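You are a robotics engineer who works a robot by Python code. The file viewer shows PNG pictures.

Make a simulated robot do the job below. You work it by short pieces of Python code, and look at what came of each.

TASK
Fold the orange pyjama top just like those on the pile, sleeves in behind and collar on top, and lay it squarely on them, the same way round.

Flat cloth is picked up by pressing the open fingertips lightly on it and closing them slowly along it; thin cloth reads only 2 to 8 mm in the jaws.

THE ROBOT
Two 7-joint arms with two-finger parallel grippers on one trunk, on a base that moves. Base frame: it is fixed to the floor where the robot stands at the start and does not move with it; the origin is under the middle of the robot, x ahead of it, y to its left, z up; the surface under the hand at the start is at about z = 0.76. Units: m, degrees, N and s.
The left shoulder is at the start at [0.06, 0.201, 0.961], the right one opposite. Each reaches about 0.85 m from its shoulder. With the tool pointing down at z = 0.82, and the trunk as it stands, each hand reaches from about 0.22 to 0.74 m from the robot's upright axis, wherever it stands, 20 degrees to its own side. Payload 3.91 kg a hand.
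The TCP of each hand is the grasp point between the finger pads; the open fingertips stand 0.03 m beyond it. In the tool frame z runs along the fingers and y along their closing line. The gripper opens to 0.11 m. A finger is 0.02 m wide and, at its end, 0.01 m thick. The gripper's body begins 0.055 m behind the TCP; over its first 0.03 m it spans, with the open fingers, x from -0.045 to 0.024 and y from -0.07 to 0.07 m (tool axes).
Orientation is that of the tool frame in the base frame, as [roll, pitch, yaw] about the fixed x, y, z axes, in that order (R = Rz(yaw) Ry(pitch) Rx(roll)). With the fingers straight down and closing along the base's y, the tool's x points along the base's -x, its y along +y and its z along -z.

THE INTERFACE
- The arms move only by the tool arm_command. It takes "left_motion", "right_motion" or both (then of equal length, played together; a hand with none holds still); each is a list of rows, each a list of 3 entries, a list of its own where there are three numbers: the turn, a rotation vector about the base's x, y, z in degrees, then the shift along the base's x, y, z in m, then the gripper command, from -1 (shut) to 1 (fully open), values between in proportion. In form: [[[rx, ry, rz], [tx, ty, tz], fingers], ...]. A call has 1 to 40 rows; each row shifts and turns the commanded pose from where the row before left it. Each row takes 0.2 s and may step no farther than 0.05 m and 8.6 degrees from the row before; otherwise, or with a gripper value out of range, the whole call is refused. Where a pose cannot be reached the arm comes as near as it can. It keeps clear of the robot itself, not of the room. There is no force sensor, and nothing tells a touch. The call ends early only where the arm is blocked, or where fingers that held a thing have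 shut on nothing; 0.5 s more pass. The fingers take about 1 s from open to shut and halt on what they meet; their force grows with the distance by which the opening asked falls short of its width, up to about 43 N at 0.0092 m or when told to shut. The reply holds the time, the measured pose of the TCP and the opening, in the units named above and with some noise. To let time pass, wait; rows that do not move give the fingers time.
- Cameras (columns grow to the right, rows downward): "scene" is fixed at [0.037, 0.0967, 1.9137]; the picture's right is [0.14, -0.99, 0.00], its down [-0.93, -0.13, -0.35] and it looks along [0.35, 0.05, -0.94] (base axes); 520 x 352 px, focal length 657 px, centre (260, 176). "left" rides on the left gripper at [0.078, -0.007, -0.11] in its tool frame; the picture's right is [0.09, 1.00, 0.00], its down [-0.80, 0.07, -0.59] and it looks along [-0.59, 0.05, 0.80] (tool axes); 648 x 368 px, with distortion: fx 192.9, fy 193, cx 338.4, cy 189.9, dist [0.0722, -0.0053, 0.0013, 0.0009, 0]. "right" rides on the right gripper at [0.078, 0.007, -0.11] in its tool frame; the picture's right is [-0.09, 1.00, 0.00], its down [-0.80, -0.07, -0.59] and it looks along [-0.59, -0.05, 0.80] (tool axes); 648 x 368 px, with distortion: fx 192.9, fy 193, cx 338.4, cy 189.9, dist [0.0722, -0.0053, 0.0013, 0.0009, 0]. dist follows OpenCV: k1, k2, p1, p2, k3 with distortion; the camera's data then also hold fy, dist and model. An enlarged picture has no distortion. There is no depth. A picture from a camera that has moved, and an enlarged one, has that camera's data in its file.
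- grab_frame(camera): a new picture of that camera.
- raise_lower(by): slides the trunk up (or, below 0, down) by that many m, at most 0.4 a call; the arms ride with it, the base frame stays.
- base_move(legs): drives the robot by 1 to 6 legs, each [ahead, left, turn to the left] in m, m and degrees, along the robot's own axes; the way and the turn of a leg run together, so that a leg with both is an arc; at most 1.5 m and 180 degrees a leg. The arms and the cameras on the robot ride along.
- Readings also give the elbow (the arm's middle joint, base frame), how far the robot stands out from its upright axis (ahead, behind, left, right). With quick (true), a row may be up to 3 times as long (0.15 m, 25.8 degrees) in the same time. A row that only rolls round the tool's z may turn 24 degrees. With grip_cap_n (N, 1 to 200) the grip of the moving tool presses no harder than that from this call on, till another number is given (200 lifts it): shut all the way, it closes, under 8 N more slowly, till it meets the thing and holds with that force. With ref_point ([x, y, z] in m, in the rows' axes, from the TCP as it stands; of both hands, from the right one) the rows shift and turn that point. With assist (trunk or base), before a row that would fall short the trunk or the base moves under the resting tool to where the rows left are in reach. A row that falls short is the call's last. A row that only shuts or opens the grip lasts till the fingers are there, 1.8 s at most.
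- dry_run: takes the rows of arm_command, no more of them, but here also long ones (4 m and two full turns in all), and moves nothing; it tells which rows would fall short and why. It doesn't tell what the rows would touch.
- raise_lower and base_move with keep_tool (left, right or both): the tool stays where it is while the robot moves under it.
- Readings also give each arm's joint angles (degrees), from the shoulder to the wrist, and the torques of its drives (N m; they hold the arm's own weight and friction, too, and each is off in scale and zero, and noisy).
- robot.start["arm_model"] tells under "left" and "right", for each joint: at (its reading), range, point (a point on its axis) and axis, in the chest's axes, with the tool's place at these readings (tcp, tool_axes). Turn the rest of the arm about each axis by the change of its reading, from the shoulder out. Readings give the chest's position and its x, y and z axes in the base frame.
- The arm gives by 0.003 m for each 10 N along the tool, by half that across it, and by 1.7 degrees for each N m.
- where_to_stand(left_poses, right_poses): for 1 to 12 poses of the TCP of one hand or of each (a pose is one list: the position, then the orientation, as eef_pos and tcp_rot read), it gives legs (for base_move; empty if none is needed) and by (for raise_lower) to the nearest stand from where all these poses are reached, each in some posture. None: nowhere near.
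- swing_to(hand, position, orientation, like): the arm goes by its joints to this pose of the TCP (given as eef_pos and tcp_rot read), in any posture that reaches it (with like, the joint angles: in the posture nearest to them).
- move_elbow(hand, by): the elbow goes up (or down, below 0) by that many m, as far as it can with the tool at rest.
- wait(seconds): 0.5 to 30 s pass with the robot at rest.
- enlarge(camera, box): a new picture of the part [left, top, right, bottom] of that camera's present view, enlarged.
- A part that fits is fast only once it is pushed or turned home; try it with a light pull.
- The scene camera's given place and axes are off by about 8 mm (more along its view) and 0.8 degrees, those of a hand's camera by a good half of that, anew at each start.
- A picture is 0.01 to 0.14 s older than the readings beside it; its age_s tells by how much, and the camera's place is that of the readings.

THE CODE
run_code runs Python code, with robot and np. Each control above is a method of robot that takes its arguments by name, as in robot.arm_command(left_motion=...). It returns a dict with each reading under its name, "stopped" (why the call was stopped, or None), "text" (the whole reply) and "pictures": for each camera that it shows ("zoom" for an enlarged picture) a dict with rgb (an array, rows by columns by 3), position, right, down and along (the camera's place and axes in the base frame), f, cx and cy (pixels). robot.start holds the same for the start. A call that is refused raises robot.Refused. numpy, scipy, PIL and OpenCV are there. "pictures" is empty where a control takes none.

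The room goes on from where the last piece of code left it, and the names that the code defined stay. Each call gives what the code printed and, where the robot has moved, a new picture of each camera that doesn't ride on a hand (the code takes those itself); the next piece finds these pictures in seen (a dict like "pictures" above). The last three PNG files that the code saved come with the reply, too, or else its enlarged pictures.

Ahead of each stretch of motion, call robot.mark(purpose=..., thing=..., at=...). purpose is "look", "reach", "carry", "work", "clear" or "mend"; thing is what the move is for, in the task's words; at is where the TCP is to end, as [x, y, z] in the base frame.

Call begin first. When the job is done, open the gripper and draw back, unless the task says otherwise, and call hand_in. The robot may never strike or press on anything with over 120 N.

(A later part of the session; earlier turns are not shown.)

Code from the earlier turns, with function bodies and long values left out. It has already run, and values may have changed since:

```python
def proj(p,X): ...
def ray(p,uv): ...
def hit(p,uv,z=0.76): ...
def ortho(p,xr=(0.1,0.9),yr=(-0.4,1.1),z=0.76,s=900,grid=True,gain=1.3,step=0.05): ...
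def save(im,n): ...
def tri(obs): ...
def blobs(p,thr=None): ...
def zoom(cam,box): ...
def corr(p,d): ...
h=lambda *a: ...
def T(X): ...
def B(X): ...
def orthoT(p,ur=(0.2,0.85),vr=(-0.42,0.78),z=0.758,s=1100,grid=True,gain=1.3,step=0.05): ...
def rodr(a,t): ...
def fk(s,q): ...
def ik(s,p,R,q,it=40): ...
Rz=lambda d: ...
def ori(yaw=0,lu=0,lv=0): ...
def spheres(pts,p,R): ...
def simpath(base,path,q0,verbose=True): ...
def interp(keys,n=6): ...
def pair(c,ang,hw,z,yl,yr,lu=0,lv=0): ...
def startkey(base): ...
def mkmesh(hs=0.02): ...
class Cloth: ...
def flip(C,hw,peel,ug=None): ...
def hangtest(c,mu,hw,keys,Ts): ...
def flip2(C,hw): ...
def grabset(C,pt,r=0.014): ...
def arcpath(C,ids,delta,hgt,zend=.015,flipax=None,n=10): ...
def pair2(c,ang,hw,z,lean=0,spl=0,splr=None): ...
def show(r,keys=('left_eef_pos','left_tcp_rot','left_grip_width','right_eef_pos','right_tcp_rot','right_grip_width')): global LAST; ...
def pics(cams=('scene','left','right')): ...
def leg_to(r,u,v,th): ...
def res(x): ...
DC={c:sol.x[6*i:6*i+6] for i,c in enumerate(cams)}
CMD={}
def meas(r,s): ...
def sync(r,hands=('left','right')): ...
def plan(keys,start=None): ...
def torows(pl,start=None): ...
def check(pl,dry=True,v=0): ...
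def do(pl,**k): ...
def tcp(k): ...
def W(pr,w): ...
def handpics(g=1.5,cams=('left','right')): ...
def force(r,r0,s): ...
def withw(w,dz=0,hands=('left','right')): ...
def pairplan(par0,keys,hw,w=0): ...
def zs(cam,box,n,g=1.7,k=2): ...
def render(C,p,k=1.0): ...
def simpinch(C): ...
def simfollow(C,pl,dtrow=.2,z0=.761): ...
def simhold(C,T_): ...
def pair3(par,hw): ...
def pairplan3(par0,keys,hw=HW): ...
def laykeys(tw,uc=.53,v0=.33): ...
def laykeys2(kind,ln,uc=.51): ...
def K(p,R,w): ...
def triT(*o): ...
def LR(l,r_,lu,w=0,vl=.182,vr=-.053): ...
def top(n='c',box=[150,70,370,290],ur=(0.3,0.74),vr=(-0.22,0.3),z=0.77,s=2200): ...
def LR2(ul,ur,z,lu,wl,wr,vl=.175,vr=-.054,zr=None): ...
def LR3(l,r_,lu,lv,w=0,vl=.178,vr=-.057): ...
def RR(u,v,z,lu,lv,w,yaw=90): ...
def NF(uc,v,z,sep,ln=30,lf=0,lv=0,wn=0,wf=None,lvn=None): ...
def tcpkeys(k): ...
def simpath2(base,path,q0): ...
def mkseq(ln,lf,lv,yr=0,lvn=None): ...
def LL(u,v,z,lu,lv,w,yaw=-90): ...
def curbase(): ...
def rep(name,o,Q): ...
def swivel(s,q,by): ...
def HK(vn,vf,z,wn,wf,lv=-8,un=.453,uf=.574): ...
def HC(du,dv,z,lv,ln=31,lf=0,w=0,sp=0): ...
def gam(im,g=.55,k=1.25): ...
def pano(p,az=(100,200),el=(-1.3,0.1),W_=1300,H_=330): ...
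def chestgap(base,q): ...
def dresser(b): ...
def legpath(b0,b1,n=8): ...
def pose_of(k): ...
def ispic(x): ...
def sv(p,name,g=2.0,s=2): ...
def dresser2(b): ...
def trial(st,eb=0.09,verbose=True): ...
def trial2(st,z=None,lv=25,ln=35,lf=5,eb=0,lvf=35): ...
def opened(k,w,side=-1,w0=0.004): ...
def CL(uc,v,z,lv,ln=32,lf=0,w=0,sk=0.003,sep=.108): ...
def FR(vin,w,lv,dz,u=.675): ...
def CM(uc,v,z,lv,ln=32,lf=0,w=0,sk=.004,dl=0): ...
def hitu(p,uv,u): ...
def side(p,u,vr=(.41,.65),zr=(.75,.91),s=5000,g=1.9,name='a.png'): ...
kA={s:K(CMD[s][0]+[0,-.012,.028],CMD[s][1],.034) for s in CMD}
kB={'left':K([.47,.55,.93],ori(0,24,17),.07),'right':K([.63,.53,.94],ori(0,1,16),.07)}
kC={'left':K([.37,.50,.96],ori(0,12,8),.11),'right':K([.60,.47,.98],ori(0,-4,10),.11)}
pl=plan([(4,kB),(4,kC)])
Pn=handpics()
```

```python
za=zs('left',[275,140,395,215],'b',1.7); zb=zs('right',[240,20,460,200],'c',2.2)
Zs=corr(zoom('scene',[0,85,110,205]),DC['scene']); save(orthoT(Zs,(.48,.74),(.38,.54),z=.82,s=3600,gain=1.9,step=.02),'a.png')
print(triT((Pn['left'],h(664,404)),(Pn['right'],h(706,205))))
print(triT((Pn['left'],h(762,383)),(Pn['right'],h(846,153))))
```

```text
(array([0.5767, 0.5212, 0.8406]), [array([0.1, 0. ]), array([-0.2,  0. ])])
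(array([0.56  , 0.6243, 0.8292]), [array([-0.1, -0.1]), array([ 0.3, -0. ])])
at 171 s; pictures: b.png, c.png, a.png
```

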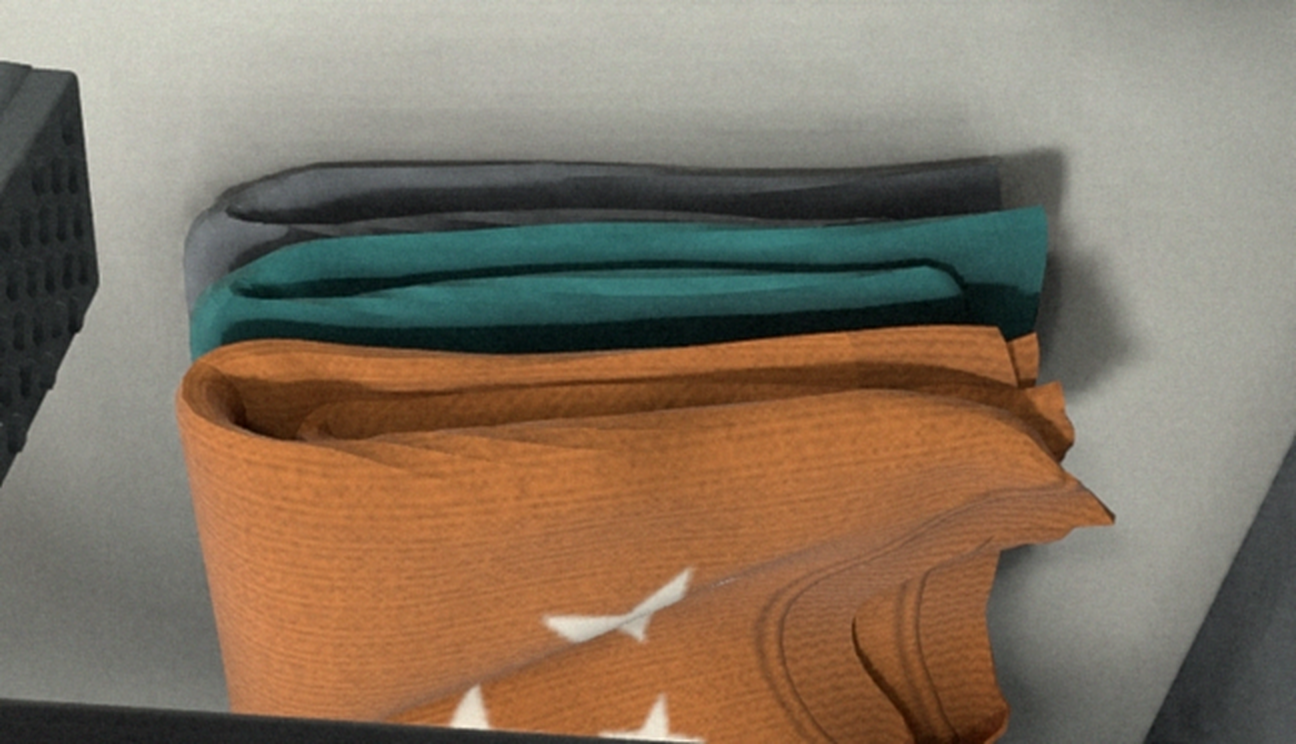

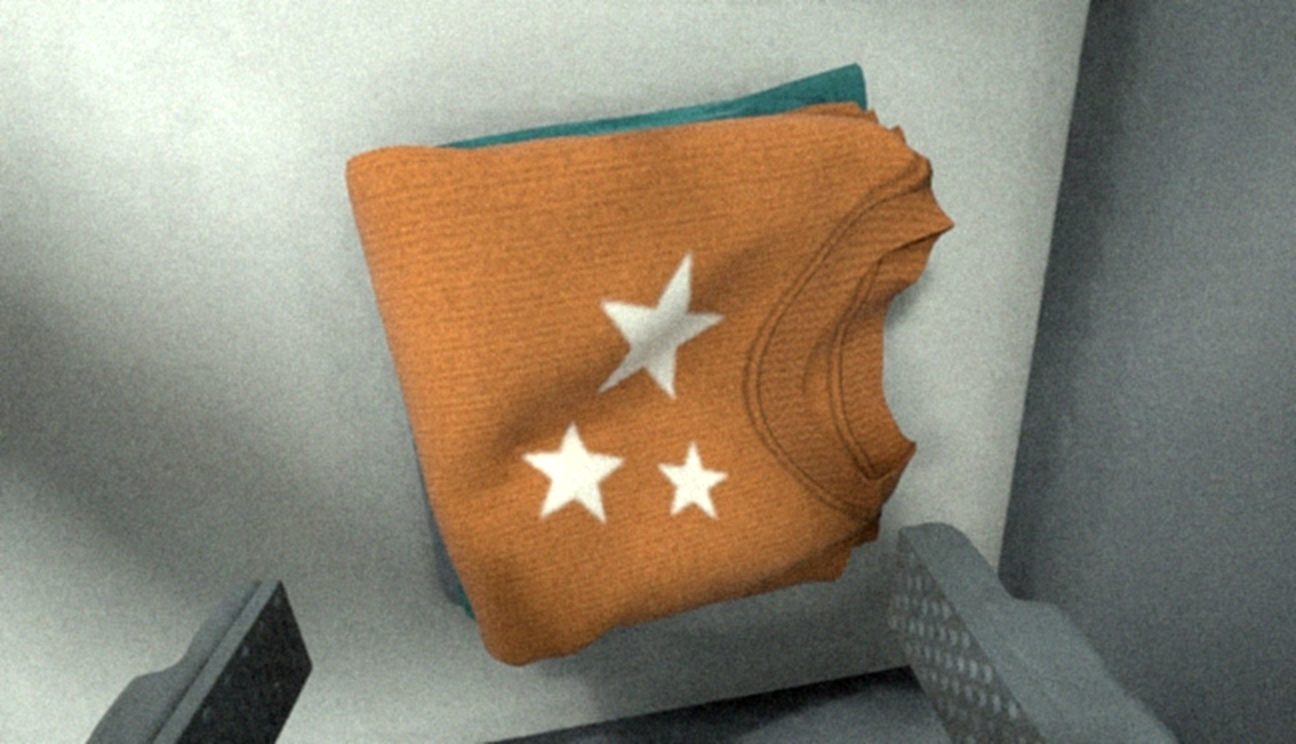

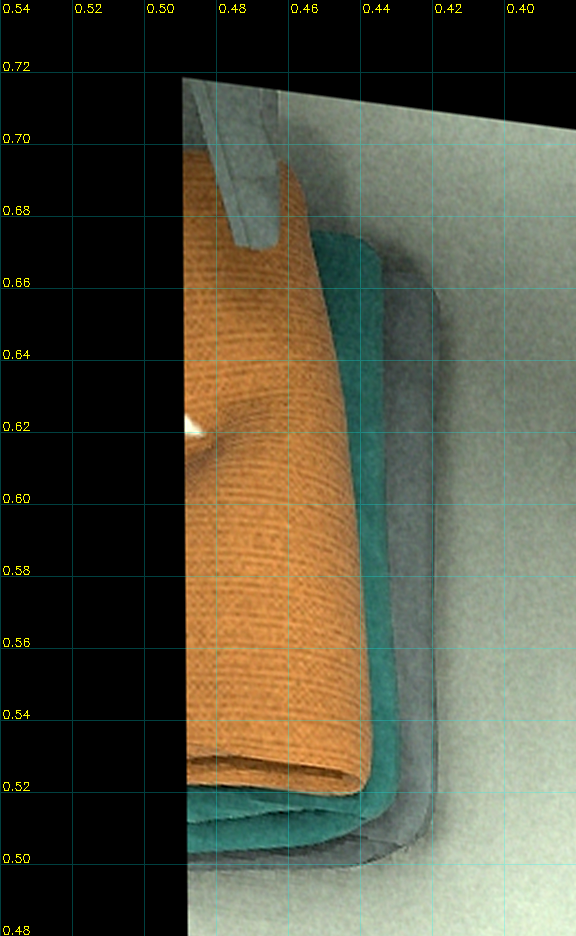

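```python
kD={'right':K([.50,.26,.99],ori(0,0,8),.11)}
pl=plan([(8,kD)]); check({'right':pl['right'],'left':[CMD['left']]*8})
robot.mark(purpose='clear',thing='orange pyjama top',at=tcp(kD['right']))
r=do(pl); Pn=handpics(); zb=zs('right',[400,80,580,220],'c',2.2)
```

```text
right_motion 8 max step 0.029 turn 0.6
left_motion 8 max step 0.000 turn 0.0
model: err 0.0001 0.0000 gap 0.106 (row 2) walls 0.128 0.160
every row is in reach
t 173.7 stopped None
left T [0.3626 0.4975 0.9884] [171.7, 12.3, -164.8] w 0.11 q [-4.2, 62.8, 51.6, 78.2, -70.3, 70.4, 9.1] tq [-5.79, -24.14, 3.62, -4.17, -0.41, -0.32, 0.0] elb [0.01 0.5  1.23]
right T [0.4975 0.2571 1.0196] [171.9, 0.2, -164.2] w 0.1096 q [-0.1, 8.0, -13.3, 112.8, -16.0, 49.7, 54.8] tq [-2.02, -6.66, 1.76, -5.44, 0.16, 0.02, 0.11] elb [0.36 0.01 1.4 ]
right tip [0.4976 0.2613 0.9899] off [-2.4  1.3 -0.1] deg [ 0.1 -0.2  0. ]
at 174 s; pictures: scene, left.png, right.png, c.png
```

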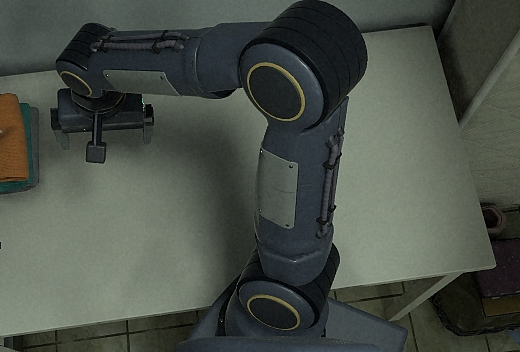

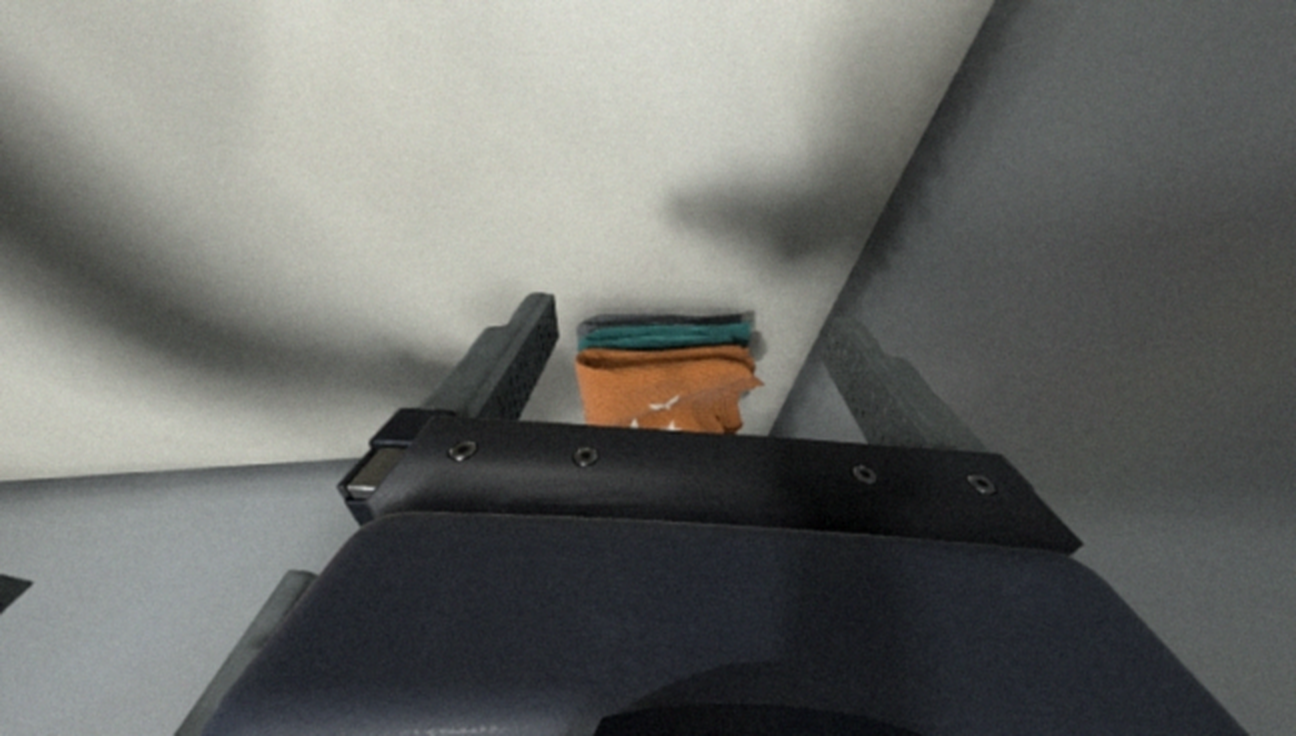

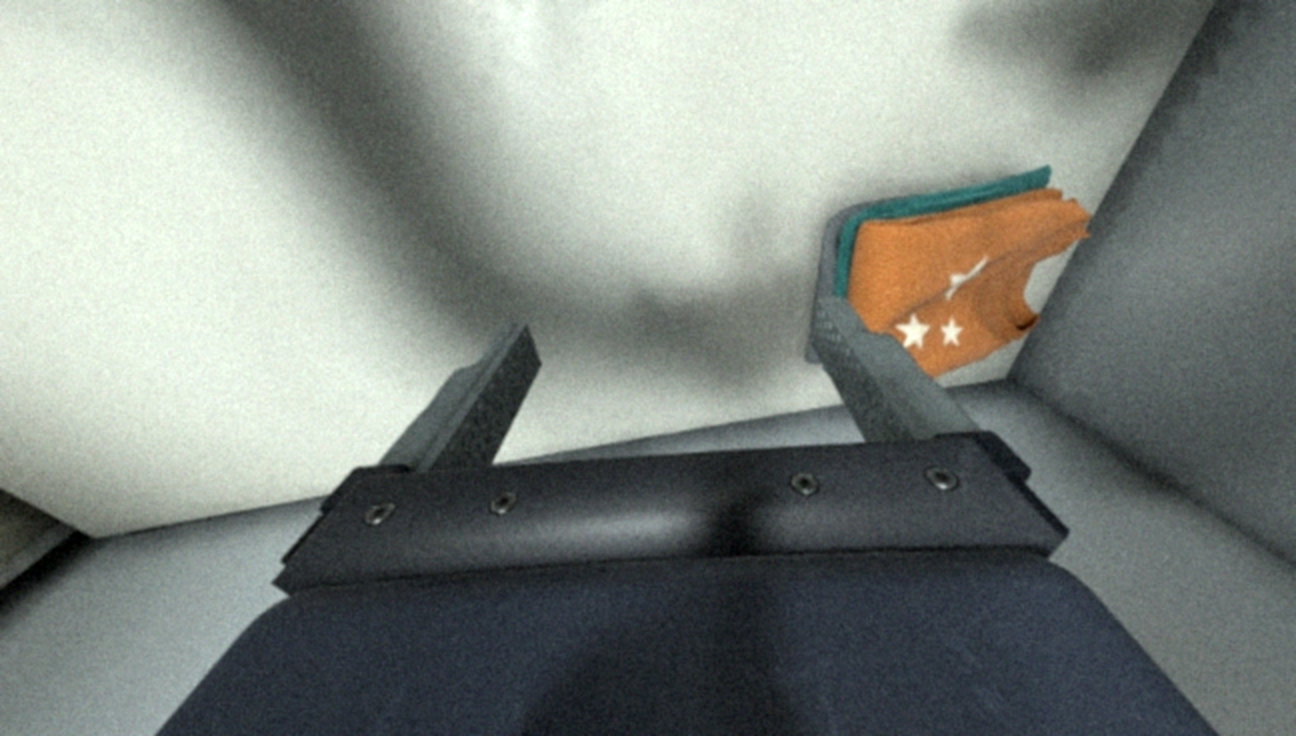

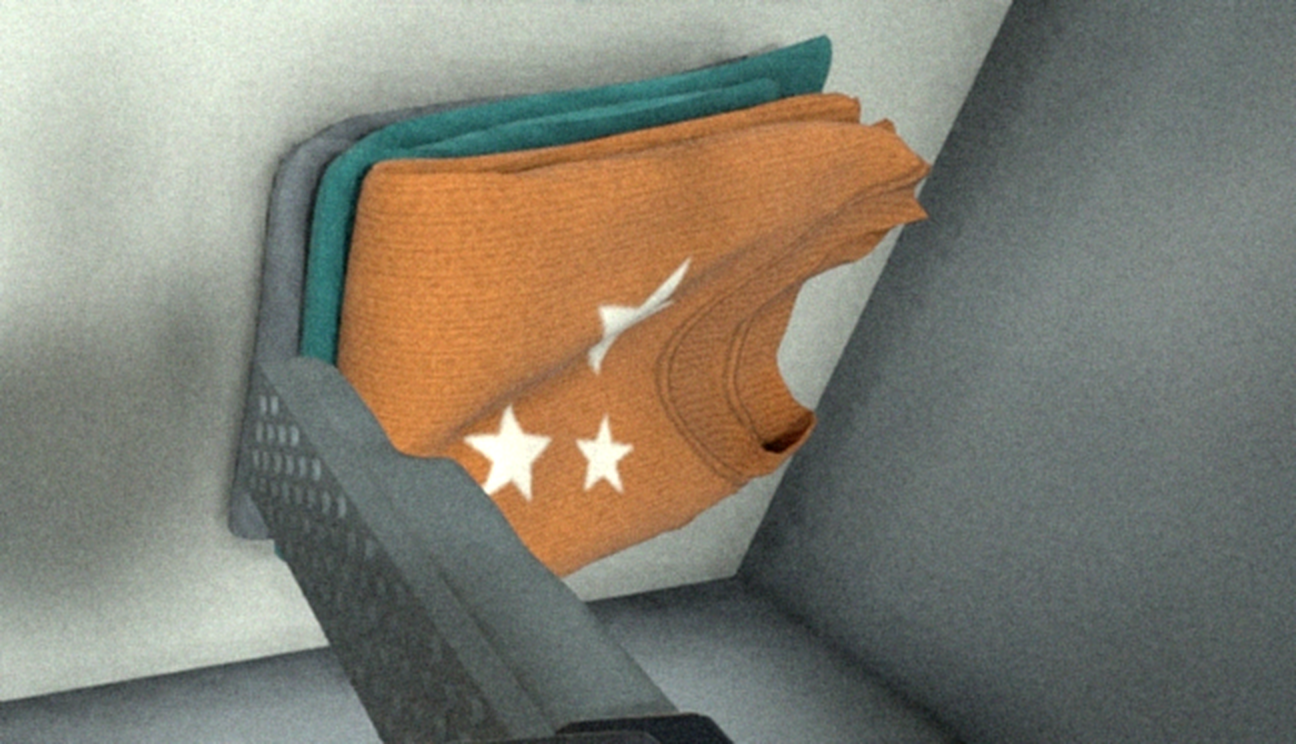

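Request:
hand_in()

```text
Handed in.
```

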